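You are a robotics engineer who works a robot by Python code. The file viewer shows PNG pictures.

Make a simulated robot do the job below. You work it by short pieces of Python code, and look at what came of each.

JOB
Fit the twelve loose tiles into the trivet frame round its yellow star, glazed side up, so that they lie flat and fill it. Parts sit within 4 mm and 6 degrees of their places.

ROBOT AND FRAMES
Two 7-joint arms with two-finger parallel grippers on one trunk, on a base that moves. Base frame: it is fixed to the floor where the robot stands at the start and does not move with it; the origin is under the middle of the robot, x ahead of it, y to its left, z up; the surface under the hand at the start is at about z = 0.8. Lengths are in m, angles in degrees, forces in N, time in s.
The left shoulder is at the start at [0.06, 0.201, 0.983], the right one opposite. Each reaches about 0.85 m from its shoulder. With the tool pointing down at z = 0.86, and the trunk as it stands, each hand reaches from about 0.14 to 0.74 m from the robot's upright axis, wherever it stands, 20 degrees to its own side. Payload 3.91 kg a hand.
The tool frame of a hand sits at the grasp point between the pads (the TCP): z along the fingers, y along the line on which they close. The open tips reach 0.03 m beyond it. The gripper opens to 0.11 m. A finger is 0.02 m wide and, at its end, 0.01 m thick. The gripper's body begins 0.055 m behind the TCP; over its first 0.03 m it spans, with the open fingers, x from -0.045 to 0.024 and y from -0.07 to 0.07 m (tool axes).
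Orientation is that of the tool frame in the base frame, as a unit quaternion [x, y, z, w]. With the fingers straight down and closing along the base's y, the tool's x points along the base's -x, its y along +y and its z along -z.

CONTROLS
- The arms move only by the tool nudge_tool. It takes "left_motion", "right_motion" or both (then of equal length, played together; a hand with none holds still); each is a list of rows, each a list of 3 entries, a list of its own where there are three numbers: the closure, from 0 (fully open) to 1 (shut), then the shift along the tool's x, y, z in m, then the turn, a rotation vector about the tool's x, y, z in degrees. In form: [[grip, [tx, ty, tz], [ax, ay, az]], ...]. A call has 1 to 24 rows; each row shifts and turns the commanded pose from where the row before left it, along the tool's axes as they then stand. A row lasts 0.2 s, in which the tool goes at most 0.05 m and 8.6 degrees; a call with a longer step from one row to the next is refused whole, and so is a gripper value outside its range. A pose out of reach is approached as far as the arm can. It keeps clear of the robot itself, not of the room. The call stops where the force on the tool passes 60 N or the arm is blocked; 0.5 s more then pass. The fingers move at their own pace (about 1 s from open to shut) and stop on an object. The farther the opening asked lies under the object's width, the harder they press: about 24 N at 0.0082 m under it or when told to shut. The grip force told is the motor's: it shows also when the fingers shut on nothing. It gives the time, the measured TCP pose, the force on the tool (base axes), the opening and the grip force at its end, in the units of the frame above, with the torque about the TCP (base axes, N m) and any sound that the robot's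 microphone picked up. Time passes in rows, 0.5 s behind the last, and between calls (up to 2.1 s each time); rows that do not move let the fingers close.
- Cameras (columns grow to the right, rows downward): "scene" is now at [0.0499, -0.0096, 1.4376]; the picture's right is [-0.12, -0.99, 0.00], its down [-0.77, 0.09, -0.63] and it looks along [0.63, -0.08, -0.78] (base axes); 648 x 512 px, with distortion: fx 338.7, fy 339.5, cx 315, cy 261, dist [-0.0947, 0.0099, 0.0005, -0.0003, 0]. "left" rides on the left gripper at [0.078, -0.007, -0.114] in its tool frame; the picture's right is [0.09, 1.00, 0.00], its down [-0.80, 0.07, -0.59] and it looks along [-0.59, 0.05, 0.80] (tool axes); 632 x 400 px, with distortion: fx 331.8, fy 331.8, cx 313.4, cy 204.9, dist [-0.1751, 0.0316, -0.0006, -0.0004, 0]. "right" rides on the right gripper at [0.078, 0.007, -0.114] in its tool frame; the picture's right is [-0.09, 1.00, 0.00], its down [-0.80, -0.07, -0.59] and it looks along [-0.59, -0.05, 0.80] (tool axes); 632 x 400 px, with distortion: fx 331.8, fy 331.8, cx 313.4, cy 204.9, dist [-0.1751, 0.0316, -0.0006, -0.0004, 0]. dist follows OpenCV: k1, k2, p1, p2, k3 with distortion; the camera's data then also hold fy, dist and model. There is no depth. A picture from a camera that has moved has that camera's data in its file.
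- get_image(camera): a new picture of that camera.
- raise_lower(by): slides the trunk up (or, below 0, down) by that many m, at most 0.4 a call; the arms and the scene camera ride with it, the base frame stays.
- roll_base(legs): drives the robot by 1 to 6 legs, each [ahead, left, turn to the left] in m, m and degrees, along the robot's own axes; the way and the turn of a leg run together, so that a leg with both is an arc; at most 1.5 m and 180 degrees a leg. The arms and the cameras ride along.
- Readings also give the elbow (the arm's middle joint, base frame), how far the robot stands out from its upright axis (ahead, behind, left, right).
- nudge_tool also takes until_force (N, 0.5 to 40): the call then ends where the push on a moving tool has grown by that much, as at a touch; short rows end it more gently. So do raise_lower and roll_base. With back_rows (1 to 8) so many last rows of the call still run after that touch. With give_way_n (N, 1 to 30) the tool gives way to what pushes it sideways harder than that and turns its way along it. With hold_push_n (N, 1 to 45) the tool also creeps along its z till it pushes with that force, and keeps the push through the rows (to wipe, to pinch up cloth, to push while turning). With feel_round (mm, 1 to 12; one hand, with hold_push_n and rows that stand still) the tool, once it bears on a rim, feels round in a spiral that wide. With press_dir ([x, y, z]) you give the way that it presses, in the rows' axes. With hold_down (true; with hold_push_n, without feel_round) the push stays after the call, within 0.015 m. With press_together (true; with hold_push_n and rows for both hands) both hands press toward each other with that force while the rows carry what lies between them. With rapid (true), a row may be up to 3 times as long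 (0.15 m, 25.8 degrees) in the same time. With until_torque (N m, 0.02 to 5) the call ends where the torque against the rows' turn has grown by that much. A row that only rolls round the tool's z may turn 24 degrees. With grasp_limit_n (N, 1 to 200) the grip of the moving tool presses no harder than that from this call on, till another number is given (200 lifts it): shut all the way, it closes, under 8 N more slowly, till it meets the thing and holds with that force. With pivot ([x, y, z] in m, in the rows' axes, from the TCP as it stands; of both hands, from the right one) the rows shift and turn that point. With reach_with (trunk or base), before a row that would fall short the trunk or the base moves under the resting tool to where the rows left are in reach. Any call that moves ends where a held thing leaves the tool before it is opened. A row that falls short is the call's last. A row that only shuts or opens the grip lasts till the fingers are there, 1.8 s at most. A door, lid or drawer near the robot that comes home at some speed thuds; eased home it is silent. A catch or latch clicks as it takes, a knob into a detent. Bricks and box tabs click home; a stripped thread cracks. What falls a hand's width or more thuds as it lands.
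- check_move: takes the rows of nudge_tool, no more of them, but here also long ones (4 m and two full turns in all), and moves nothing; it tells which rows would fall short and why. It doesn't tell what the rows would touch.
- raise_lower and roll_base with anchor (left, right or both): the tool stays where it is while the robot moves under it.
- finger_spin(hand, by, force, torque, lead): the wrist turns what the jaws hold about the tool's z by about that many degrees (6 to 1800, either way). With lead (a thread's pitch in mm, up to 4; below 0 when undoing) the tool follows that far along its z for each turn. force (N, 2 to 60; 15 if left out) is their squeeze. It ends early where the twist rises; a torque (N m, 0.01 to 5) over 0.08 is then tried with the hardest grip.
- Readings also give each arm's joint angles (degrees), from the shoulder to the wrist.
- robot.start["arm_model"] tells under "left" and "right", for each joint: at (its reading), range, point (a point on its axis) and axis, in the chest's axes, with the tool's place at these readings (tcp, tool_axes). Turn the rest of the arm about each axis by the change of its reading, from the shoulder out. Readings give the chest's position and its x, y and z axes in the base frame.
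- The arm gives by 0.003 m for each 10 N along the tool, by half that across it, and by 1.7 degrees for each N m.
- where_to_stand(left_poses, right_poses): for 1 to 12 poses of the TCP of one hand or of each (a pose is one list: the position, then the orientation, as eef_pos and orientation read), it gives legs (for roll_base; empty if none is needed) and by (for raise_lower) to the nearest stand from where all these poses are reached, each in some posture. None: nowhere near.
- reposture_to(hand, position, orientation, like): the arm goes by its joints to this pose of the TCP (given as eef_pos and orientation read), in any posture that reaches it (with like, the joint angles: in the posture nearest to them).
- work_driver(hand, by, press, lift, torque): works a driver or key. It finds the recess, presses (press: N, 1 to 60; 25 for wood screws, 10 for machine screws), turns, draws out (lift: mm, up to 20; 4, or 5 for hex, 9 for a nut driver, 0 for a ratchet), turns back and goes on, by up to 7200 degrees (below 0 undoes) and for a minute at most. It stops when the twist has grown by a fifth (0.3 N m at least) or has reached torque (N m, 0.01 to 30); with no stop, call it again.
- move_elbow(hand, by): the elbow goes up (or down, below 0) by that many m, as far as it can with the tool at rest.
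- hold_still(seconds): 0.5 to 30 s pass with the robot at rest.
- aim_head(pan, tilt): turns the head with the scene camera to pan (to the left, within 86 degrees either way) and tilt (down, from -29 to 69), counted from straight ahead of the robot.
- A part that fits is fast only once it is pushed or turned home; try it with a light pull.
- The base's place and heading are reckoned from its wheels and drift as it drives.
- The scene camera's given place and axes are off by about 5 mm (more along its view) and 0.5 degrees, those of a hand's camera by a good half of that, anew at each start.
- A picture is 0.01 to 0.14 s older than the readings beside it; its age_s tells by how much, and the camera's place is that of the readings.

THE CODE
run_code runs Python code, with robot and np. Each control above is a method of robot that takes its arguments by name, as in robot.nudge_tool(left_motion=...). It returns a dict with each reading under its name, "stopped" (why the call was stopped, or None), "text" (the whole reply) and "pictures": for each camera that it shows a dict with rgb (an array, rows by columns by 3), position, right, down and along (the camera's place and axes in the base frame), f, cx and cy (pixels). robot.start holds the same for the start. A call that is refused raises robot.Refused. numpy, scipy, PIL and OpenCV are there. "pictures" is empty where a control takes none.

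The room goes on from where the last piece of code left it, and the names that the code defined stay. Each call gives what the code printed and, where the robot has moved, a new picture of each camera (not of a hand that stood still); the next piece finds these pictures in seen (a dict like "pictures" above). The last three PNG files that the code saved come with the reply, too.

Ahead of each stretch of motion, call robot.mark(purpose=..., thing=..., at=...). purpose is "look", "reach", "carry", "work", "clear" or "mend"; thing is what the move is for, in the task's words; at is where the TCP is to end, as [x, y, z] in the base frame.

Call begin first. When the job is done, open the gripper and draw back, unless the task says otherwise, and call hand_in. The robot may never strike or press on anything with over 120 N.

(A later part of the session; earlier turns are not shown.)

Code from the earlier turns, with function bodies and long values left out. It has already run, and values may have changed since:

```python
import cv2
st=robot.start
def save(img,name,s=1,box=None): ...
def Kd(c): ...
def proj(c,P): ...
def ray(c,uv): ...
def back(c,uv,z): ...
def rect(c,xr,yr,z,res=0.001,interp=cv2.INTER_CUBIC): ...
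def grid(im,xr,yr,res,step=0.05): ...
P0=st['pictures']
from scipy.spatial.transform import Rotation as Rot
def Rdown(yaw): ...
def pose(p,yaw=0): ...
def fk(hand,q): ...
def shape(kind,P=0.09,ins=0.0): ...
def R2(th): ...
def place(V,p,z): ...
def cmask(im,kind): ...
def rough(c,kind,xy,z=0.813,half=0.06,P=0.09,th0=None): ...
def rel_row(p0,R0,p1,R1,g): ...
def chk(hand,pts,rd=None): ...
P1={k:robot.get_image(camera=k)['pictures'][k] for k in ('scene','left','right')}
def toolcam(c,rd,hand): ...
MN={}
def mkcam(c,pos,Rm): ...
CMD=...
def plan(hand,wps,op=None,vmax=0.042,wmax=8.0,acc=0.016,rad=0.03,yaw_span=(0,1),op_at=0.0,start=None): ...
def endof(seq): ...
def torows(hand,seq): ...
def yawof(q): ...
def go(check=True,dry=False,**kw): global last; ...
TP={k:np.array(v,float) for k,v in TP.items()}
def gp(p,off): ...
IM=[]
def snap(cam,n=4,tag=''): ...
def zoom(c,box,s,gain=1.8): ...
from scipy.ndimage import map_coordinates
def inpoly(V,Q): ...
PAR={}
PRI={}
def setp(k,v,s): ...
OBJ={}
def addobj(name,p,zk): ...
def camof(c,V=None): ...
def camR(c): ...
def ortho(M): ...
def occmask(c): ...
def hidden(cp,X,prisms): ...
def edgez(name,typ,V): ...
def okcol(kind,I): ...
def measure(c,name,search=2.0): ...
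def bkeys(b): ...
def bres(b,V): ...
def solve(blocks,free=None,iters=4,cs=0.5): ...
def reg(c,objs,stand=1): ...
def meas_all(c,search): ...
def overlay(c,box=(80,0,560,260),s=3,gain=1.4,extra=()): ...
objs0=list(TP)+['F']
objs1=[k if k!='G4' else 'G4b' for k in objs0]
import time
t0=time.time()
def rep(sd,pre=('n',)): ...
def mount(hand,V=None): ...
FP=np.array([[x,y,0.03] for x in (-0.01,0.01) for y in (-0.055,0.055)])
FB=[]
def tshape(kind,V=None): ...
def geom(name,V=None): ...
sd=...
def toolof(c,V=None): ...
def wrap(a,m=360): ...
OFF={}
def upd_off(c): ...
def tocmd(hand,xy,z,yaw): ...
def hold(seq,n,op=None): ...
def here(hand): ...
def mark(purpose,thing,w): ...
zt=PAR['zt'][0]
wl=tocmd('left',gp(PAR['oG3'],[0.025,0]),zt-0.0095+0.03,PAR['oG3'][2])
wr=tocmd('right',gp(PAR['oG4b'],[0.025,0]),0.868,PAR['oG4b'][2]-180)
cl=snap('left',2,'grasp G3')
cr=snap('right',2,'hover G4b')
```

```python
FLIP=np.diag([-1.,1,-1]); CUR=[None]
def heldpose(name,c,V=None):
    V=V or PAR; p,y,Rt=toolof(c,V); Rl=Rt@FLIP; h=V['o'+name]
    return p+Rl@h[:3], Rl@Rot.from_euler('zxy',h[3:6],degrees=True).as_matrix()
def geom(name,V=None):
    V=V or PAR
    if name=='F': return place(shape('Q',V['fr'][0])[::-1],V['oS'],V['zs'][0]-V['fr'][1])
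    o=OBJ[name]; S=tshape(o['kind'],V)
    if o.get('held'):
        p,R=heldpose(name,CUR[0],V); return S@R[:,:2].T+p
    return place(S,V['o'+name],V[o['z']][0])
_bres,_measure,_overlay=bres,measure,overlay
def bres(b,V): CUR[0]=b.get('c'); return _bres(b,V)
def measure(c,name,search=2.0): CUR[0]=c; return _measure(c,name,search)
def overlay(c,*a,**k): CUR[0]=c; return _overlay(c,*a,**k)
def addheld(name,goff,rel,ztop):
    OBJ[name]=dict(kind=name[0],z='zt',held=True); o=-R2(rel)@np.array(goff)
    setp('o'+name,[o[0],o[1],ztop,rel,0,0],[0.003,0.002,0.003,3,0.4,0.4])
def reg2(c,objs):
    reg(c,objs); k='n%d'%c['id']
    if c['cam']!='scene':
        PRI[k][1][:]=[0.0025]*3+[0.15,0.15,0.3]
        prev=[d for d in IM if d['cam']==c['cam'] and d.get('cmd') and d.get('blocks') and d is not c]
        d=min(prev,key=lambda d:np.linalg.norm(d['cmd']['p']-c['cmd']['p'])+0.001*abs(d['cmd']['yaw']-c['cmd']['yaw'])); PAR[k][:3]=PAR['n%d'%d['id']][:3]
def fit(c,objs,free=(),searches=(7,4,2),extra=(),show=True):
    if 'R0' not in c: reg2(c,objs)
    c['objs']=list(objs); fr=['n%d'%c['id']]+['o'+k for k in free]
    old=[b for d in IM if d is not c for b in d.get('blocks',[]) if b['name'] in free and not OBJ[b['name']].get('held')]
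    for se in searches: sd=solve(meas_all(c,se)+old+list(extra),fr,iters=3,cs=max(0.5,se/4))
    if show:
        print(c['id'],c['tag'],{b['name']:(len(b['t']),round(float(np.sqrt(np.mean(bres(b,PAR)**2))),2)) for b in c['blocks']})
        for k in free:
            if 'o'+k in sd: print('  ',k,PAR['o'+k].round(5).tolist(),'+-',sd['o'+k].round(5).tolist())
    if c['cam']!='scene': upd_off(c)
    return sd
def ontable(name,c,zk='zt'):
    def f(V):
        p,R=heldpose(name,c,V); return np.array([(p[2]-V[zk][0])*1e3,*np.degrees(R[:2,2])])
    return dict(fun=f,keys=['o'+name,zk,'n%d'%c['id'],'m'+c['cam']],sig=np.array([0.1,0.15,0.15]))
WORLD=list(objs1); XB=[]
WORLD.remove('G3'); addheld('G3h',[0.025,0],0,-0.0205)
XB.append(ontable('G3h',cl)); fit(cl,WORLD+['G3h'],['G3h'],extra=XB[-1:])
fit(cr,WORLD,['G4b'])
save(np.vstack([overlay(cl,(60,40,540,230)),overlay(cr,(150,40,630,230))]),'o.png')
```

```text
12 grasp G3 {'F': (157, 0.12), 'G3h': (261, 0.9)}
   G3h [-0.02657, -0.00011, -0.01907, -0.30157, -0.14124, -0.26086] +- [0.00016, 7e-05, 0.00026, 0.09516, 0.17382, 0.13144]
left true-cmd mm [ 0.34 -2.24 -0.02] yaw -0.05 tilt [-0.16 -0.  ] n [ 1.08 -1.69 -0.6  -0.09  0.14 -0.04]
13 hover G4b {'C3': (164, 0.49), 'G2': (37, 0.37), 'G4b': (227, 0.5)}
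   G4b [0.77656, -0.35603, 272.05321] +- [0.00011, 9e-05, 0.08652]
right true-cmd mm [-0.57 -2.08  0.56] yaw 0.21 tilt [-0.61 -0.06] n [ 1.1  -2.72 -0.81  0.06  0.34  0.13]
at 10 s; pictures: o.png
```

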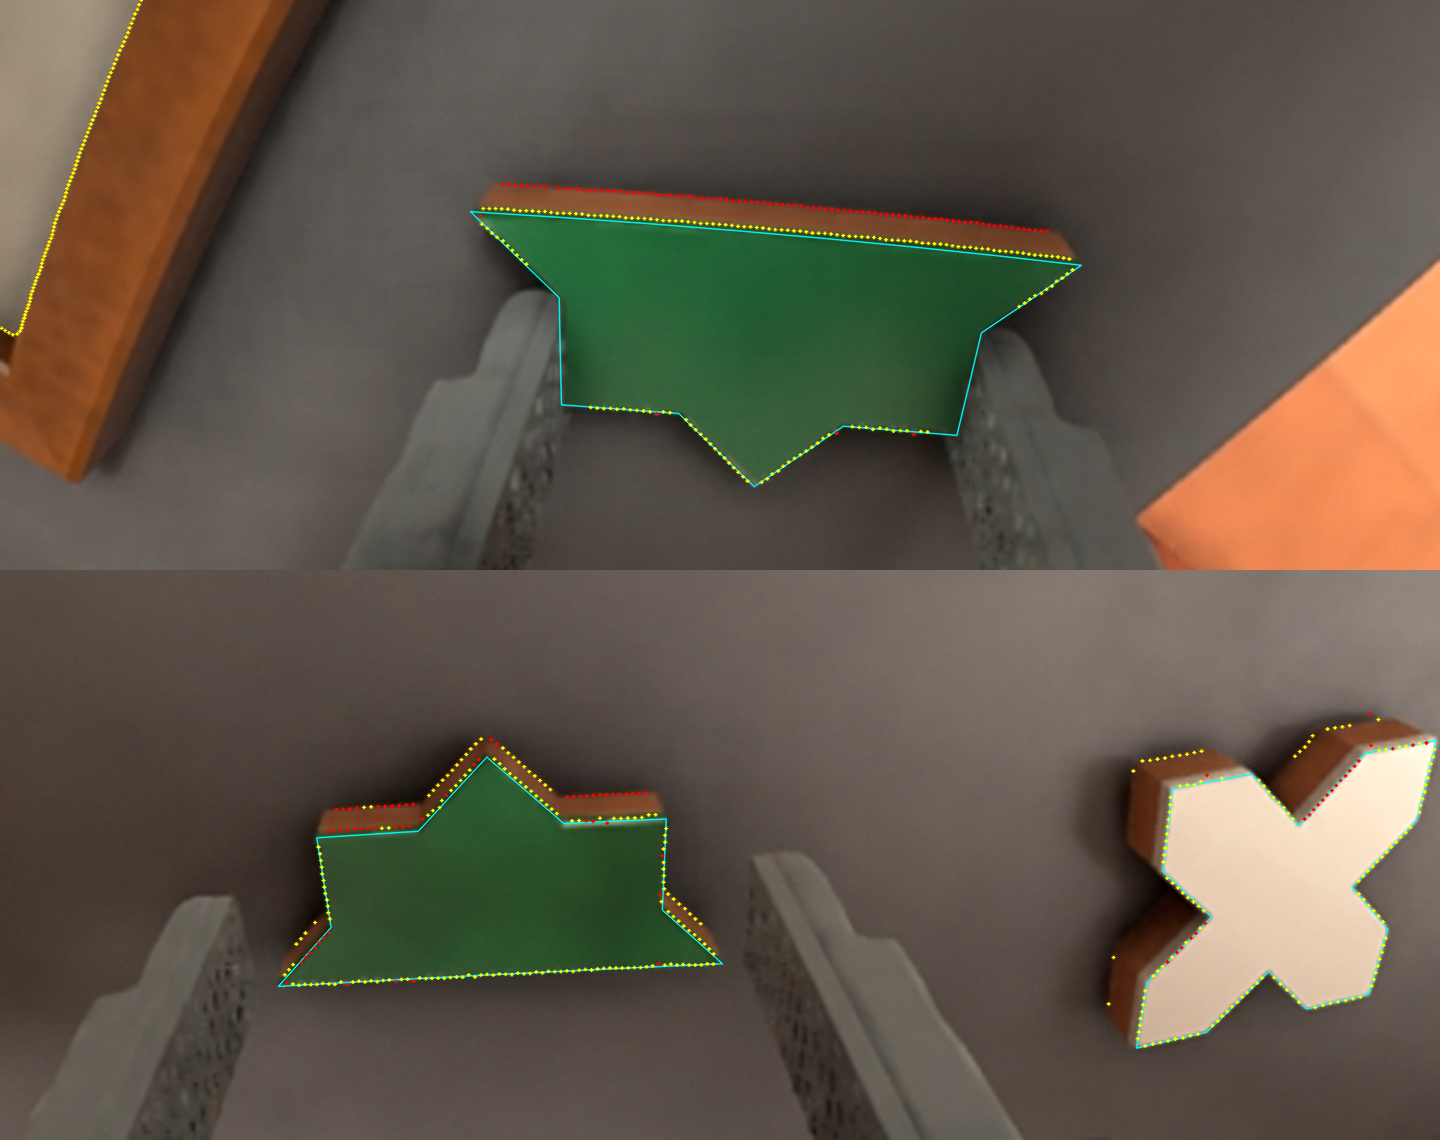

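```python
def okcol(kind,I):
    r,g,b=I.T+1
    return {'G':(g>r*1.12)&(g>b*1.15),'B':(b>r*1.25)&(b>g*1.15),'S':(r>b*2)&(g>r*0.58),'C':(b>r*0.62)&(r>95),'T':(r>g*1.42)&(r>b*1.8)&(r-b>22)}[kind]
setp('eb',[0,0.0],[0.2,0.001])
def bres(b,V):
    if 'fun' in b: return b['fun'](V)
    CUR[0]=b['c']; G=geom(b['name'],V); A=G[b['ei']]; B=G[(b['ei']+1)%len(G)]; X=A+(B-A)*b['t'][:,None]; X[:,2]+=edgez(b['name'],b['typ'],V)
    if b['name']!='F':
        E=(B-A)/np.linalg.norm(B-A,axis=1,keepdims=True); X[:,:2]-=np.c_[E[:,1],-E[:,0]]*((b['typ']==2)*V['eb'][1])[:,None]
    r=((b['uv']-proj(camof(b['c'],V),X))*b['nr']).sum(1)
    if b['name']!='F': r=r-np.where(b['typ']==2,V['eb'][0],V['e'+b['name'][0]][1])
    return r
def full(remeasure=True,ims=None):
    B=[b for c in (ims or IM) if 'R0' in c for b in (meas_all(c,2.5) if remeasure else c['blocks'])]; return solve(B+FB+XB,iters=4)
sd=full(); sd=full(); rep(sd,('n','oB','oC'))
def edges(c):
    for b in c['blocks']:
        r=bres(b,PAR); k=b['ei']*3+b['typ']; print(c['id'],b['name'],' '.join('%d/%d:%.2f'%(u//3,u%3,np.median(r[k==u])) for u in np.unique(k)))
for c in (IM[4],IM[5],cl,cr): edges(c); upd_off(c)
save(np.vstack([np.hstack([zoom(cl,(205,90,275,150),10),zoom(cl,(365,100,435,160),10)]),np.hstack([zoom(cr,(230,110,300,185),10,2.2),zoom(cr,(335,100,405,175),10,2.2)])]),'z.png')
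```

```text
P [0.08989] +- [0.00022]
eB [0.00103, -0.04013] +- [0.00018, 0.0322]
eC [-6e-05, 0.26083] +- [8e-05, 0.02144]
eG [0.00187, -0.10409] +- [0.00011, 0.02432]
eS [-1e-05, 0.10719] +- [0.00029, 0.04179]
eb [0.0566, 0.00067] +- [0.07285, 8e-05]
fr [0.08989, 0.00898] +- [0.00021, 0.0003]
ins [0.00061, 0.00038] +- [5e-05, 6e-05]
mleft [-4e-05, -0.00114, -3e-05, 0.20056, -0.01078, -0.01126] +- [0.00036, 0.00032, 0.00042, 0.09756, 0.10626, 0.09397]
mright [-0.00073, -0.00049, -0.00027, 0.14907, 0.05243, 0.06091] +- [0.00033, 0.00028, 0.00042, 0.08406, 0.09816, 0.09171]
mscene [-0.00413, 0.00311, 0.00398, 0.07068, -0.73583, 0.03045] +- [0.00116, 0.00095, 0.00125, 0.06764, 0.08892, 0.09073]
oG1 [0.50257, 0.10158, 195.31489] +- [0.00087, 0.00093, 0.15178]
oG2 [0.4787, -0.27332, 158.07231] +- [0.00085, 0.00087, 0.15922]
oG3 [0.71224, 0.22612, 37.8049] +- [0.00099, 0.00106, 0.12404]
oG3h [-0.02613, -8e-05, -0.01955, -0.2935, -0.13696, -0.17486] +- [0.00031, 0.00018, 0.00054, 0.14058, 0.17465, 0.14072]
oG4 [0.77281, -0.45165, 254.68878] +- [0.00105, 0.00106, 0.24344]
oG4b [0.77638, -0.35569, 272.08058] +- [0.00096, 0.00094, 0.13203]
oS [0.72757, 0.04771, 3.98636] +- [0.00086, 0.00085, 0.11159]
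odo [-0.00156, 0.00114, -0.00799] +- [0.00081, 0.00098, 0.07879]
th [0.0146] +- [0.00015]
zs [0.82518] +- [0.00102]
zt [0.81364] +- [0.00102]
4 C4 4/1:0.51 4/2:-0.41 5/1:1.09 5/2:-1.59
4 G3 0/0:0.07 1/0:0.11 2/0:0.09 3/0:0.36 4/0:-0.05 5/0:0.03 6/0:0.06 7/0:0.01 8/1:0.35 8/2:0.16
4 F 1/0:-0.04 2/2:-0.07
left true-cmd mm [-2.3  -1.26  1.34] yaw -0.15 tilt [-0.12  0.08] n [-1.2  -2.16  0.48 -0.01 -0.08 -0.06]
5 C1 4/0:0.04 5/1:1.22 5/2:0.00 6/1:0.39 6/2:1.64
5 C2 7/0:0.13 8/0:0.14 9/1:1.03 9/2:-0.23 10/1:-0.11 10/2:0.85 11/0:-0.36 12/1:1.56 12/2:-0.45
5 C3 0/2:0.91 1/0:0.09 2/0:-0.10 3/0:-0.04 4/0:0.12 5/0:-0.07 6/1:0.82 7/0:0.05 8/0:-0.07 9/1:-0.24 9/2:0.80 10/1:-0.60 10/2:-0.92 11/1:0.83 11/2:0.21 12/1:0.11 12/2:0.82 13/1:0.33 13/2:0.56 14/0:0.16 15/1:-0.34 15/2:0.14
5 G4b 2/1:0.79 2/2:-0.47 3/1:0.10 3/2:-0.89 4/1:-0.89 4/2:0.72 5/2:-0.06
5 B4 0/0:-0.03 1/1:0.13 1/2:0.43 2/0:-0.28 3/1:-1.20 3/2:-0.11 4/1:0.09 4/2:0.23 5/1:-0.38
right true-cmd mm [-1.8  -3.09  2.3 ] yaw 0.08 tilt [0.12 0.02] n [ 0.93 -1.46  0.59 -0.03  0.14  0.05]
12 F 1/0:-0.00 2/2:0.01
12 G3h 0/0:-0.28 2/0:0.08 3/0:0.11 4/0:-0.02 5/0:-0.14 7/0:-0.06 8/1:0.15 8/2:-0.40
left true-cmd mm [-0.43 -1.91  0.59] yaw -0.02 tilt [-0.14  0.02] n [ 0.29 -1.43 -0.03 -0.07  0.12 -0.02]
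13 C3 0/1:-0.26 0/2:0.35 1/0:-0.20 2/0:-0.24 3/1:-0.15 4/0:-0.02 5/0:-0.00 6/0:0.10 7/0:-0.07 8/0:-0.10 9/1:-0.26 9/2:-0.07 10/1:-0.48 10/2:-0.28 11/0:-0.07 12/1:2.00 12/2:-0.04 13/1:-0.21 13/2:0.45 14/1:0.42 15/1:-0.32 15/2:-0.01
13 G2 0/0:0.30 1/0:-0.17 8/1:0.07 8/2:0.21
13 G4b 0/1:0.05 0/2:0.18 1/0:0.01 2/1:-0.76 2/2:-0.43 3/1:0.03 3/2:0.20 4/1:0.20 4/2:0.46 5/1:0.29 5/2:-0.34 6/0:0.04 7/1:-1.43 7/2:0.30 8/0:0.09
right true-cmd mm [-0.91 -1.47  0.59] yaw 0.24 tilt [-0.49 -0.08] n [ 0.56 -2.08 -0.75  0.04  0.22  0.16]
at 10 s; pictures: z.png
```

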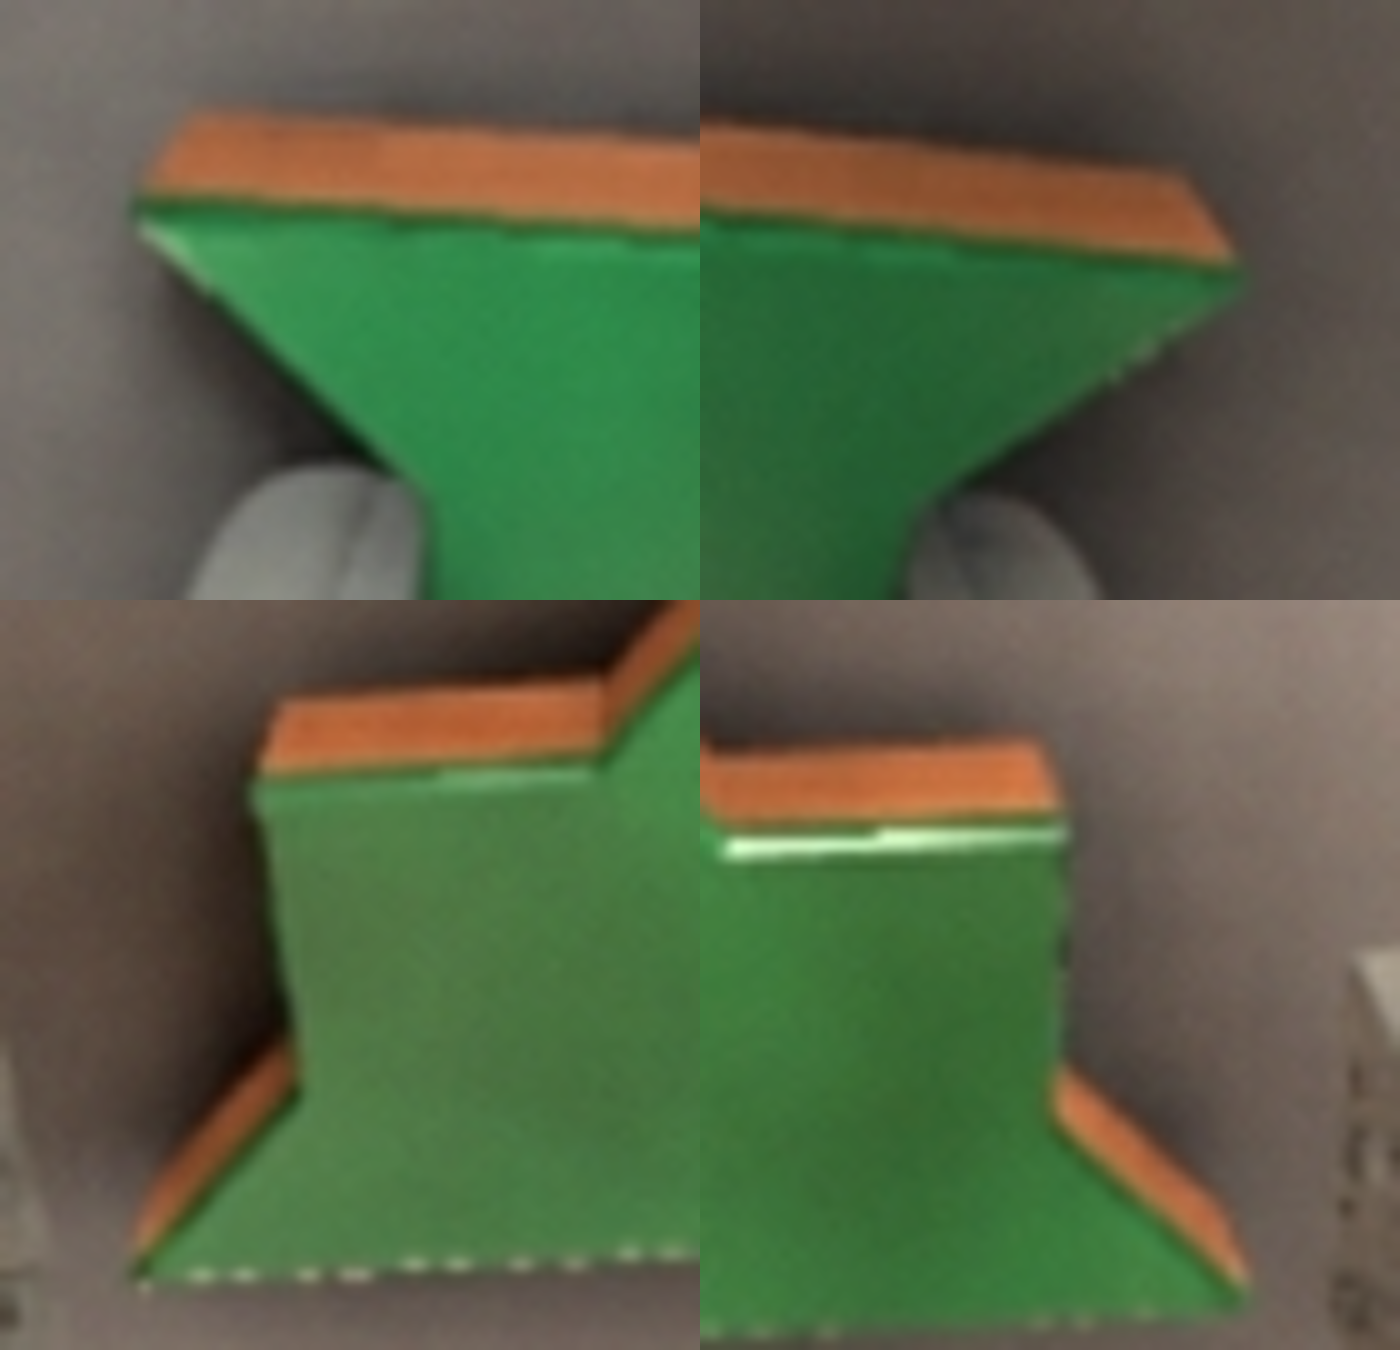

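```python
def measure(c,name,search=2.0):
    CUR[0]=c; cc=camof(c); G=geom(name); cp=cc['position']; n=len(G); L=[]; isF=name=='F'
    u0=proj(cc,G.mean(0)[None])[0]
    if not isF and (abs(u0[0]-316)>480 or abs(u0[1]-200)>380): return None
    for i in range(n):
        A,B=G[i],G[(i+1)%n]; e=(B-A)/np.linalg.norm(B-A); N=np.array([e[1],-e[0],0]); face=(cp-A)@N>0
        for typ in (([2] if isF else [1,2]) if face else [0]):
            dz=np.array([0,0,edgez(name,np.array([typ]),PAR)[0]])-(N*PAR['eb'][1] if typ==2 and not isF else 0)
            uv=proj(cc,np.array([A+dz,B+dz])); ln=min(np.linalg.norm(uv[1]-uv[0]),500)
            if ln<5.5: continue
            mg=min(3.5,ln*0.35); ts=np.linspace(mg/ln,1-mg/ln,max(2,int((ln-2*mg)/2)))
            for t in ts: L.append((i,typ,t,*(A+dz+(B-A)*t),*e,*N))
    if not L: return None
    L=np.array(L); X,E,N=L[:,3:6],L[:,6:9],L[:,9:12]; typ=L[:,1].astype(int)
    uv=proj(cc,X); tg=proj(cc,X+E*1e-4)-uv; tg/=np.linalg.norm(tg,axis=1,keepdims=True)+1e-12
    nr=np.c_[tg[:,1],-tg[:,0]]; sc_=((proj(cc,X+N*1e-4)-uv)*nr).sum(1); nr*=np.sign(sc_)[:,None]; ppm=np.abs(sc_)/1e-4+1
    H,W=c['occ'].shape; Qc=(X-cp)@camR(cc).T
    ok=(uv[:,0]>0)&(uv[:,0]<W-1)&(uv[:,1]>0)&(uv[:,1]<H-1)&(np.hypot(Qc[:,0],Qc[:,1])<1.5*Qc[:,2])
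    ok[ok]&=c['occ'][uv[ok,1].astype(int),uv[ok,0].astype(int)]==0
    if ok.sum()<3: return None
    pr=[(k,geom(k)) for k in c['objs']]; pr=[p for p in pr if p[0]=='F' or isF or np.linalg.norm(p[1].mean(0)-G.mean(0))<0.16]
    ok&=~hidden(cp,X+N*(3.0/ppm)[:,None],[p for p in pr if p[0]!=name or typ.max()==0])&~hidden(cp,X+N*(2e-4+(typ==2)*PAR['eb'][1])[:,None],pr)&~hidden(cp,X-N*(3.0/ppm)[:,None],[p for p in pr if p[0]!=name])
    band=np.abs(((proj(cc,X+[0,0,PAR['th'][0]*0.85])-uv)*nr).sum(1))-PAR['eb'][1]*ppm
    ok&=(typ==0)|(band>3.0)|isF
    L,uv,nr,typ=L[ok],uv[ok],nr[ok],typ[ok]
    if len(L)<3: return None
    st_=0.2; s=np.arange(-search-3,search+3.01,st_); Q=uv[:,None]+nr[:,None]*s[None,:,None]
    I=np.stack([map_coordinates(c['f32'][...,k],[Q[...,1],Q[...,0]],order=1,mode='nearest') for k in range(3)],-1)
    w=11; j=np.arange(15,len(s)-15); Iin,Iout=I[:,j-w],I[:,j+w]
    oc=lambda k,Z:okcol(k,Z.reshape(-1,3)).reshape(Z.shape[:2])
    kin=lambda Z:np.where(((typ==2)|isF)[:,None],oc('T',Z),oc('T' if isF else name[0],Z))
    good=kin(Iin); t1=(typ==1)[:,None]
    if name[0]=='C':
        good=np.where(t1,Iin[...,2]>0.5*Iin[...,0],good&((typ==2)[:,None]|(Iin.sum(-1)>1.25*Iout.sum(-1))))
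    good&=~kin(Iout)|((name[0]=='C')&(typ!=2))[:,None]|((name[0]=='S')&t1)
    good&=~t1|oc('T',Iout)
    if not isF:
        fv={'G':[-1,0.8,0.2],'B':[-1,0.3,0.7],'C':[-1,0.9,0.3],'S':[-0.35,1,-0.9]}[name[0]]
        I=np.where(t1[...,None],(I@np.array(fv))[...,None]*np.array([1,0,0]),I)
    score=np.linalg.norm(I[:,j-4]-I[:,j+4],axis=-1)*good
    jb=j[score.argmax(1)]; ok=score.max(1)>7; ar=np.arange(len(L)); off=np.zeros(len(L))
    for it in range(3):
        a_,b_=I[ar,jb-w],I[ar,jb+w]; d=a_-b_; kk=np.arange(-w,w+1)
        t=((I[ar[:,None],jb[:,None]+kk]-b_[:,None])*d[:,None]).sum(-1)/((d*d).sum(1)[:,None]+1e-6)
        over=np.maximum(t.max(1)-1,-t.min(1))
        t=np.clip((t-0.5)*1.6+0.5,0,1); off=s[jb]+(t.sum(1)-len(kk)/2)*st_
        jb=np.clip(np.round((off-s[0])/st_).astype(int),w,len(s)-w-1)
    ok&=(np.abs(off)<search)&(np.linalg.norm(d,axis=1)>14)&(over<0.4)
    if ok.sum()<4: return None
    L,uv,nr,typ,off=L[ok],uv[ok],nr[ok],typ[ok],off[ok]; ei=L[:,0].astype(int)
    key=ei*3+typ; cnt=np.bincount(key)[key]
    sig=np.sqrt(0.15**2+0.12**2*np.minimum(cnt,25))*np.choose(typ,[1,1.6,1.5 if isF else 2.8])*(1.5 if c['cam']=='scene' else 1)
    return dict(c=c,name=name,ei=ei,typ=typ,t=L[:,2],uv=uv+nr*off[:,None],nr=nr,sig=sig)
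for k in 'CGBS': setp('e'+k,[0.002,PAR['e'+k][1]],[0.0005,0.15])
sd=full(); sd=full(); rep(sd,('n','oB','oC'))
for c in (IM[4],IM[5],cl,cr): edges(c); upd_off(c)
```

```text
P [0.08976] +- [0.00024]
eB [0.00207, -0.06489] +- [0.0002, 0.04183]
eC [0.00252, 0.00591] +- [0.0001, 0.03018]
eG [0.00236, -0.15051] +- [0.00014, 0.03259]
eS [0.00218, 0.13372] +- [0.00032, 0.05047]
eb [0.16496, 0.00067] +- [0.09551, 0.00011]
fr [0.08992, 0.00884] +- [0.00021, 0.00032]
ins [0.0004, 0.00043] +- [6e-05, 7e-05]
mleft [-0.00041, -0.00123, -0.00011, 0.23993, -0.12688, -0.04368] +- [0.00036, 0.00032, 0.00042, 0.09996, 0.10613, 0.09408]
mright [-0.00057, -0.00079, -0.00017, 0.24861, 0.09968, 0.0865] +- [0.00034, 0.00029, 0.00042, 0.08635, 0.09907, 0.09194]
mscene [-0.00292, 0.0034, 0.00403, 0.04193, -0.62696, 0.00491] +- [0.00125, 0.00104, 0.00126, 0.07366, 0.09383, 0.09135]
oG1 [0.50296, 0.10227, 195.60742] +- [0.00088, 0.00095, 0.18577]
oG2 [0.47913, -0.27268, 158.0368] +- [0.00086, 0.00089, 0.20155]
oG3 [0.71286, 0.2272, 37.79462] +- [0.00101, 0.00108, 0.12637]
oG3h [-0.02564, -8e-05, -0.02047, -0.23214, -0.10438, -0.10017] +- [0.00031, 0.00018, 0.00055, 0.14099, 0.17544, 0.14719]
oG4 [0.77351, -0.45062, 254.77446] +- [0.00107, 0.00108, 0.28051]
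oG4b [0.77666, -0.35488, 272.18342] +- [0.00098, 0.00096, 0.14766]
oS [0.72854, 0.04849, 3.98911] +- [0.00088, 0.00087, 0.11161]
odo [-0.00141, 0.00143, 0.0001] +- [0.00087, 0.00108, 0.08103]
th [0.01437] +- [0.00022]
zs [0.82424] +- [0.00104]
zt [0.81352] +- [0.00103]
4 C4 4/1:0.12 4/2:-0.04 5/1:0.27 5/2:-0.48
4 G3 0/0:-0.07 1/0:0.01 2/0:-0.01 3/0:0.29 4/0:-0.15 5/0:0.04 6/0:0.00 7/0:-0.01 8/1:-0.02 8/2:0.24
4 F 1/0:0.02 2/2:-0.01
left true-cmd mm [-1.61 -0.46  1.73] yaw -0.1 tilt [-0.27  0.21] n [-0.17 -1.67  0.89  0.12  0.07 -0.01]
5 C1 4/0:-0.03 5/1:0.03 5/2:0.06 6/1:0.03 6/2:1.07
5 C2 7/0:0.03 8/0:0.04 9/1:0.15 9/2:-0.08 10/1:0.25 10/2:1.09 11/0:-0.16 12/1:0.06 12/2:-0.29
5 C3 0/2:0.24 1/0:0.22 2/0:0.11 3/0:-0.17 4/0:0.13 5/0:-0.06 6/1:-0.14 7/0:0.17 8/0:-0.07 9/1:0.21 9/2:0.46 10/1:0.12 10/2:-1.48 11/1:-0.07 11/2:-0.07 12/1:0.24 12/2:0.34 13/1:-0.75 13/2:-0.76 14/0:0.01 15/1:0.26 15/2:-0.02
5 G4b 2/1:0.10 2/2:-0.60 3/1:0.04 3/2:-0.58 4/1:0.06 4/2:-0.12 5/2:-0.20
5 B4 0/0:-0.06 1/1:-0.19 1/2:0.43 2/0:0.00 3/1:0.06 3/2:-0.63 4/1:-0.21 4/2:0.20
right true-cmd mm [-2.36 -1.93  1.46] yaw 0.01 tilt [0.22 0.06] n [ 0.08 -0.36 -0.36  0.02  0.03 -0.02]
12 F 1/0:0.00 2/2:0.01
12 G3h 0/0:-0.36 2/0:-0.04 3/0:0.17 4/0:0.01 5/0:-0.11 7/0:-0.02 8/1:-0.00 8/2:0.04
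left true-cmd mm [-0.83 -0.56  1.42] yaw -0.04 tilt [-0.08  0.06] n [-0.25 -0.12  0.7  -0.03  0.06 -0.04]
13 C3 0/1:0.22 0/2:-0.18 1/0:0.08 2/0:0.11 4/0:0.09 5/0:0.06 6/0:0.04 7/0:0.08 8/0:-0.02 9/1:0.09 9/2:-0.51 10/1:0.27 10/2:-0.62 11/0:0.04 12/1:0.13 12/2:-0.53 13/1:0.37 13/2:-0.19 15/1:0.32 15/2:-0.68
13 G2 0/0:-0.25 8/1:0.05 8/2:0.89
13 G4b 0/1:-0.16 0/2:0.06 1/0:0.07 2/1:0.16 2/2:-0.32 3/1:-0.01 3/2:0.26 4/1:-0.17 4/2:0.48 5/1:0.16 5/2:-0.14 6/0:-0.02 7/1:0.02 7/2:0.50 8/0:0.01
right true-cmd mm [-0.86 -1.3   1.16] yaw 0.16 tilt [-0.25 -0.03] n [ 0.04 -1.99 -0.24  0.09 -0.02  0.08]
at 10 s; pictures: none, as the robot has not moved
```

```python
def slot(kind,k,out=0.00035):
    P=PAR['P'][0]; S=PAR['oS']; th=90*k   # G: 0 near,1 right,2 far,3 left ; B,C: 0 near-right,1 far-right,2 far-left,3 near-left
    o={'G':[-P-out,0],'B':[-P-out,-P-out],'C':[-P/2-out/2,-P/2-out/2]}[kind]
    return np.array([*(S[:2]+R2(S[2]+th)@np.array(o)),S[2]+th])
def tool_for(hand,hname,tp,lift,near=None):
    h=PAR['o'+hname]; ref=CMD[hand]['yaw'] if near is None else near
    yaw=ref+wrap(tp[2]-h[3]-ref,90 if hname[0]=='C' else 360)
    return tocmd(hand,tp[:2]-R2(yaw)@h[:2],PAR['zs'][0]+lift-h[2],yaw)
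def up(hand,z): return [*CMD[hand]['p'][:2],z]
zt=PAR['zt'][0]
wl=tool_for('left','G3h',slot('G',0),0.0185)
wr=tocmd('right',gp(PAR['oG4b'],[0.025,0]),zt-0.0095+0.03,PAR['oG4b'][2]-180)
print(wl,wr)
mark('carry','green half-star tile',wl)
go(left=plan('left',[up('left',0.885),[*wl[:2],0.885],wl],rad=0.02),right=hold(hold(plan('right',[wr],acc=0.009),2),1,0.05))
cl=snap('left',2,'hover slot G3'); cr=snap('right',2,'grasp G4b')
def held_err(c,hname,tp):
    p,R=heldpose(hname,c); y=np.degrees(np.arctan2(R[1,0],R[0,0])); e=np.array([*(p[:2]-tp[:2]),p[2]-PAR['zs'][0]])
    print('held - slot mm',(e*1e3).round(2),'yaw',round(wrap(y-tp[2],90 if hname[0]=='C' else 360),2),'tilt',np.degrees(R[:2,2]).round(2))
def tight(hname,s=(0.0002,0.0001,0.0001,0.1,0.1,0.2)): setp('o'+hname,PAR['o'+hname],s)
tight('G3h'); fit(cl,WORLD+['G3h'],['G3h']); held_err(cl,'G3h',slot('G',0))
WORLD.remove('G4b'); addheld('G4h',[0.025,0],180,-0.0205)
XB.append(ontable('G4h',cr)); fit(cr,WORLD+['G4h'],['G4h'],extra=XB[-1:])
save(overlay(cl,(70,0,550,260)),'l.png'); save(overlay(cr,(150,40,630,230)),'r.png'); edges(cl)
```

```text
[np.float64(0.6650427975833396), np.float64(0.04474994409593454), np.float64(0.8617842364111284), np.float64(4.262698345465147)] [np.float64(0.7784764233195743), np.float64(-0.37856334270401165), np.float64(0.8328654417703969), np.float64(92.02618355338274)]
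left n 9 cmd [0.665  0.0447 0.8618] 4.26 | err mm [-1.7 -0.5  1.2] yaw 0.21 tilt [0.11 0.12] F [0.2, -0.3, -0.5] T [-0.01, -0.01, -0.02] op 0.0618 23.8 J [-16.2, 50.0, -10.3, 103.3, -22.9, 32.4, 33.4]
right n 9 cmd [ 0.7785 -0.3786  0.8329] 92.03 | err mm [-1.1  0.5 -0.7] yaw 0.08 tilt [-0.08  0.08] F [0.0, 0.7, 0.0] T [0.01, 0.04, -0.01] op 0.0615 23.8 J [17.1, 58.2, 8.4, 73.7, -36.2, 49.6, -80.6]
t 12.3 stopped None chest [0.2074, -0.0829, 1.1031] ["left joints allow a turn about the tool's z of: [240.0, -210.0]", "right joints allow a turn about the tool's z of: [300.0, -100.0]"]
14 hover slot G3 {'B2': (9, 0.5), 'S': (92, 0.89), 'F': (239, 0.35), 'G3h': (257, 0.33)}
   G3h [-0.02567, 3e-05, -0.02054, -0.11727, -0.13246, -0.03079] +- [6e-05, 5e-05, 9e-05, 0.05974, 0.09073, 0.126]
left true-cmd mm [-0.62 -0.57 -0.45] yaw 0.13 tilt [-0.2  -0.01] n [ 1.99  0.97 -0.49 -0.11  0.41  0.03]
held - slot mm [ 0.1   0.02 16.64] yaw 0.28 tilt [0.16 0.14]
15 grasp G4b {'C3': (125, 0.49), 'G4h': (173, 0.3)}
   G4h [0.02541, -4e-05, -0.01997, 179.93258, 0.09827, -0.21897] +- [0.00017, 0.00013, 0.00025, 0.16032, 0.15433, 0.16445]
right true-cmd mm [-1.42 -1.78  0.73] yaw -0.05 tilt [ 0.12 -0.24] n [ 0.31 -2.11  0.48 -0.04 -0.11 -0.19]
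14 B2 0/2:-0.56
14 S 5/1:-0.28 5/2:-0.68 6/0:-0.40 7/1:-0.63 7/2:-1.26 8/1:-0.65 9/1:-0.62 9/2:-0.81 10/1:-0.67 10/2:-1.37 11/0:-0.47 12/2:-1.10
14 F 0/0:-0.15 1/2:0.58 3/2:0.31
14 G3h 0/0:-0.11 2/0:0.21 3/0:-0.23 4/0:0.03 5/0:0.04 7/0:-0.22 8/1:-0.18 8/2:0.25
at 12 s; pictures: scene, right, left, l.png, r.png
```

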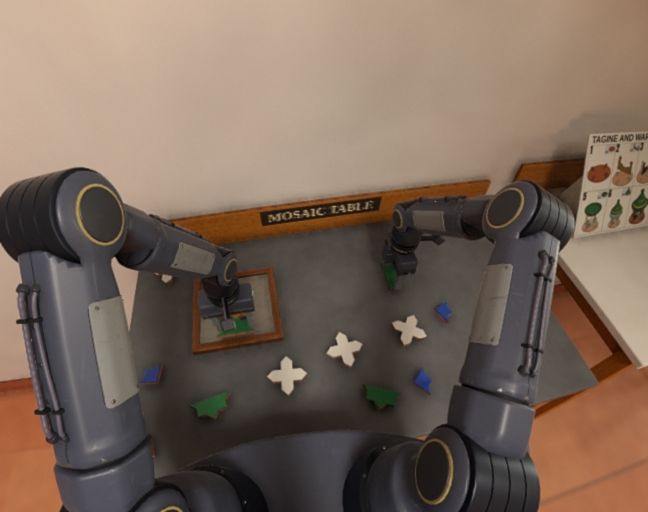

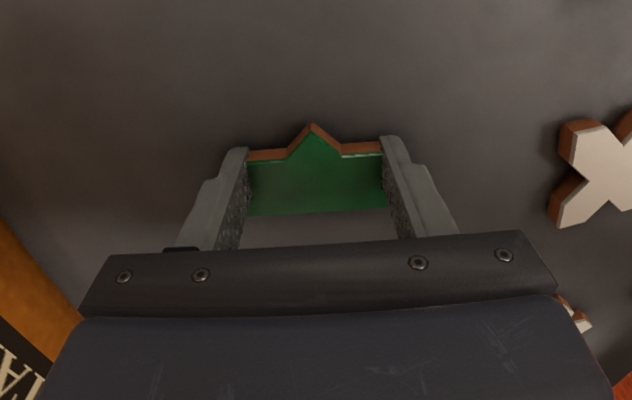

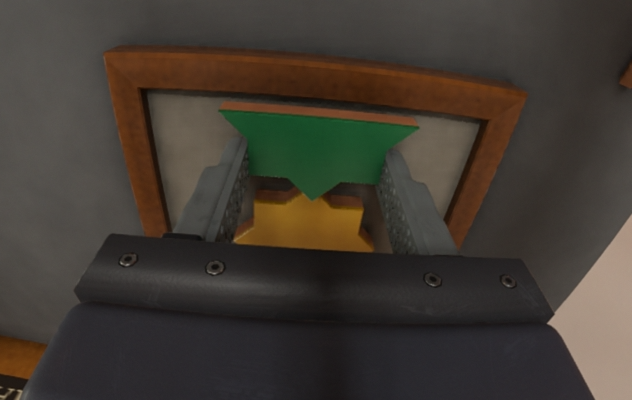

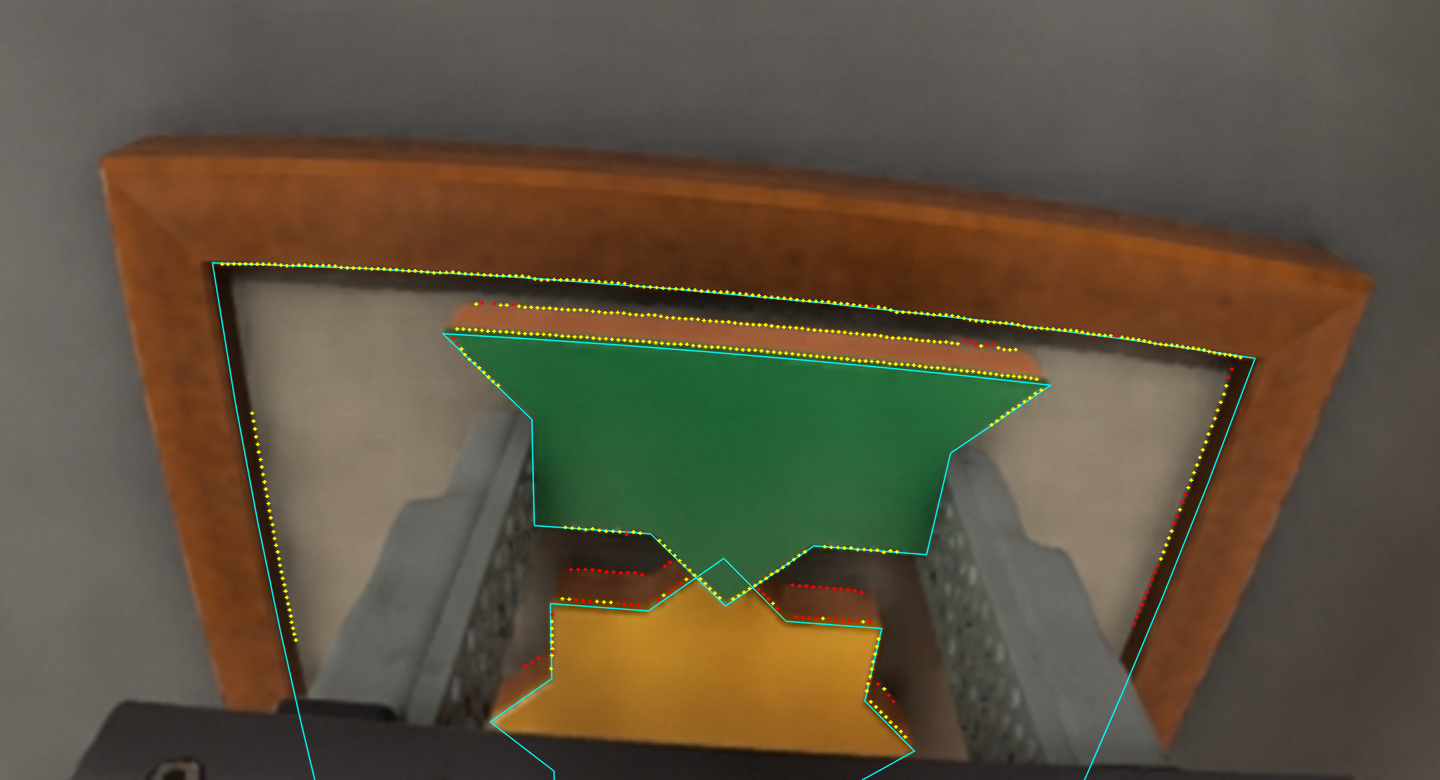

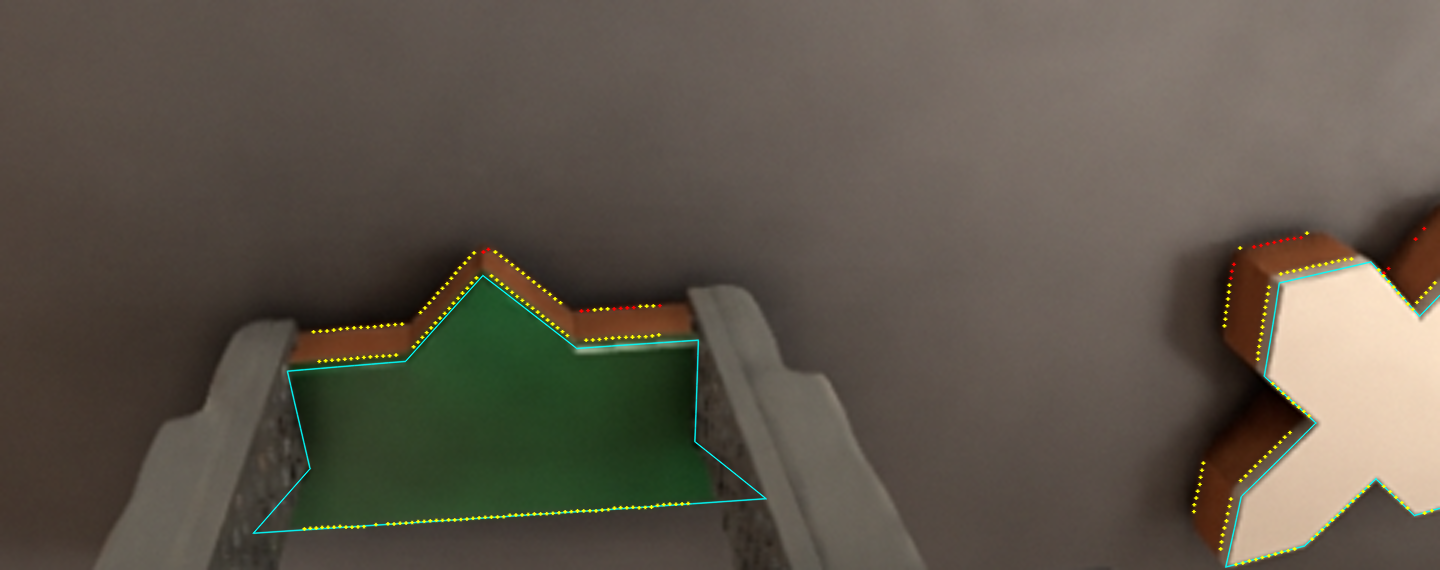

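```python
setp('eF',[0,0,0],[0.2,0.3,0.0007])
def bkeys(b):
    c=b['c']; k=['m'+c['cam'],'n%d'%c['id'],'th']+(['odo'] if c.get('stand',1)==0 else [])
    return k+(['fr','oS','zs','eF'] if b['name']=='F' else ['P','ins','o'+b['name'],OBJ[b['name']]['z'],'e'+b['name'][0],'eb'])
def bres(b,V):
    if 'fun' in b: return b['fun'](V)
    CUR[0]=b['c']; G=geom(b['name'],V); A=G[b['ei']]; B=G[(b['ei']+1)%len(G)]; X=A+(B-A)*b['t'][:,None]; X[:,2]+=edgez(b['name'],b['typ'],V)
    if b['name']!='F':
        E=(B-A)/np.linalg.norm(B-A,axis=1,keepdims=True); X[:,:2]-=np.c_[E[:,1],-E[:,0]]*((b['typ']==2)*V['eb'][1])[:,None]
        bias=np.where(b['typ']==2,V['eb'][0],V['e'+b['name'][0]][1])
    else:
        X[:,2]+=(b['typ']==2)*V['eF'][2]; bias=np.where(b['typ']==2,V['eF'][1],V['eF'][0])
    return ((b['uv']-proj(camof(b['c'],V),X))*b['nr']).sum(1)-bias
tight('G3h',[0.003,0.002,0.003,3,0.3,0.3])
sd=full(); rep(sd,('n','oB','oC','oG1','oG2'))
edges(cl); upd_off(cl); held_err(cl,'G3h',slot('G',0))
for c in IM:
    if c.get('cmd') and c['id']>3: upd_off(c)
```

```text
P [0.08963] +- [0.00022]
eB [0.00206, -0.03431] +- [0.0002, 0.0407]
eC [0.00261, 0.04836] +- [8e-05, 0.02699]
eF [0.17527, 0.16034, -0.00152] +- [0.08263, 0.08676, 0.00032]
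eG [0.00236, -0.11353] +- [0.00013, 0.0303]
eS [0.00207, 0.13234] +- [0.00025, 0.04862]
eb [0.32637, 0.0005] +- [0.09253, 0.0001]
fr [0.09036, 0.00898] +- [0.00022, 0.00034]
ins [0.00048, 0.00044] +- [5e-05, 7e-05]
mleft [-0.00044, -0.00114, -0.0001, 0.2097, -0.13711, -0.04527] +- [0.00033, 0.00031, 0.00042, 0.09317, 0.09705, 0.0903]
mright [-0.00052, -0.00084, -0.00015, 0.26567, 0.11409, 0.0852] +- [0.00032, 0.00028, 0.00042, 0.08067, 0.09314, 0.0894]
mscene [-0.00259, 0.00309, 0.00423, 0.05437, -0.5973, 0.0022] +- [0.00121, 0.00102, 0.00123, 0.07351, 0.09235, 0.08991]
oG3 [0.71281, 0.22728, 37.82045] +- [0.00095, 0.00101, 0.12406]
oG3h [-0.02565, 2e-05, -0.02041, -0.1514, -0.14588, -0.11669] +- [0.00029, 0.00018, 0.00051, 0.12908, 0.15861, 0.12581]
oG4 [0.77335, -0.45012, 254.85509] +- [0.00099, 0.00098, 0.28058]
oG4b [0.77632, -0.35466, 272.16469] +- [0.00089, 0.00087, 0.144]
oG4h [0.02506, -1e-05, -0.01954, 179.91946, 0.08045, -0.16791] +- [0.00036, 0.0002, 0.00053, 0.19159, 0.16138, 0.16913]
oS [0.7284, 0.04855, 3.98465] +- [0.00081, 0.00081, 0.10706]
odo [-0.00139, 0.00131, 0.01064] +- [0.00085, 0.00106, 0.08009]
th [0.01366] +- [0.00022]
zs [0.82482] +- [0.00094]
zt [0.81383] +- [0.00092]
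14 B2 0/2:-0.32
14 S 5/1:0.07 5/2:-0.51 6/0:-0.08 7/1:-0.16 7/2:-0.72 8/1:-0.18 9/1:-0.08 9/2:-0.41 10/1:-0.10 10/2:-0.78 11/0:-0.11 12/2:-0.79
14 F 0/0:-0.03 1/2:0.12 3/2:0.08
14 G3h 0/0:-0.06 2/0:0.15 3/0:-0.28 4/0:0.03 5/0:-0.04 7/0:-0.20 8/1:-0.05 8/2:0.24
left true-cmd mm [-1.34 -0.65  0.26] yaw 0.13 tilt [0.12 0.1 ] n [ 0.64  0.68 -0.23 -0.    0.09  0.03]
held - slot mm [-0.46 -0.1  16.76] yaw 0.26 tilt [-0.25  0.04]
left true-cmd mm [-1.64 -0.28  1.51] yaw -0.09 tilt [-0.16  0.23] n [-0.4  -1.53  0.55  0.14 -0.04 -0.01]
right true-cmd mm [-2.6  -1.32  1.39] yaw 0.01 tilt [0.21 0.09] n [-0.15  0.2  -0.47  0.05  0.04 -0.01]
left true-cmd mm [-0.99 -0.23  1.67] yaw -0.08 tilt [-0.09  0.08] n [-0.42  0.2   0.95 -0.02  0.07 -0.07]
right true-cmd mm [-1.17 -0.81  1.01] yaw 0.17 tilt [-0.29 -0.02] n [-0.19 -1.53 -0.4   0.1   0.02  0.09]
left true-cmd mm [-1.34 -0.65  0.26] yaw 0.13 tilt [0.12 0.1 ] n [ 0.64  0.68 -0.23 -0.    0.09  0.03]
right true-cmd mm [-1.89 -1.15  0.58] yaw -0.01 tilt [ 0.1  -0.19] n [-0.06 -1.58  0.25  0.01 -0.09 -0.15]
at 12 s; pictures: none, as the robot has not moved
```

```python
OUT=0.0005
def slot(kind,k,out=None):
    out=OUT if out is None else out
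    P=PAR['P'][0]; S=PAR['oS']; th=90*k
    o={'G':[-P-out,0],'B':[-P-out,-P-out],'C':[-P/2-out/2,-P/2-out/2]}[kind]
    return np.array([*(S[:2]+R2(S[2]+th)@np.array(o)),S[2]+th])
def lower(hand,w,steps=None):
    p0=CMD[hand]['p']; dz=p0[2]-w[2]; rem=[0]
    for s in [0.001,0.0015,0.0025]+[0.004]*20:
        if rem[-1]+s>=dz-0.0015: break
        rem.append(rem[-1]+s)
    if dz-rem[-1]>0.003: rem.append(dz-0.0015)
    return [(np.array([w[0],w[1],w[2]+r]),w[3],CMD[hand]['op']) for r in rem[::-1]]
w=tool_for('left','G3h',slot('G',0),-0.0007)
mark('carry','green half-star tile',w)
go(left=hold(lower('left',w),2),until_force=5)
cl=snap('left',2,'seat G3'); tight('G3h'); fit(cl,WORLD+['G3h'],['G3h']); held_err(cl,'G3h',slot('G',0)); edges(cl)
save(overlay(cl,(70,0,550,260)),'l.png')
```

```text
left n 9 cmd [0.6654 0.0448 0.8443] 4.01 | err mm [-2.   0.5  1.9] yaw -0.11 tilt [0. 0.] F [-0.5, 0.3, 0.2] T [0.03, 0.02, 0.0] op 0.0618 23.9 J [-15.7, 52.5, -10.6, 102.7, -23.2, 30.4, 33.2]
t 14.2 stopped None chest [0.2073, -0.083, 1.1031] ["left joints allow a turn about the tool's z of: [240.0, -210.0]"]
16 seat G3 {'S': (107, 0.37), 'F': (157, 0.18), 'G3h': (168, 0.25)}
   G3h [-0.02562, -1e-05, -0.02046, -0.12006, -0.17035, -0.11656] +- [6e-05, 5e-05, 9e-05, 0.06102, 0.09081, 0.12882]
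left true-cmd mm [-1.57 -0.81  1.26] yaw -0.13 tilt [0.1  0.15] n [-0.1  -0.47 -0.64 -0.01  0.02 -0.06]
held - slot mm [-0.17 -0.02  0.2 ] yaw -0.23 tilt [-0.23  0.01]
16 S 5/2:-0.74 6/0:-0.08 7/1:-0.12 7/2:0.54 8/1:-0.15 8/2:-0.38 9/1:0.23 9/2:-0.47 10/1:-0.04 10/2:0.44 11/0:-0.16 12/2:-0.90
16 F 0/0:-0.01 1/2:-0.05 3/2:-0.05
16 G3h 0/0:-0.03 2/0:-0.07 3/0:-0.25 4/0:0.07 5/0:-0.05 7/0:-0.19 8/1:-0.09
at 14 s; pictures: scene, left, l.png
```

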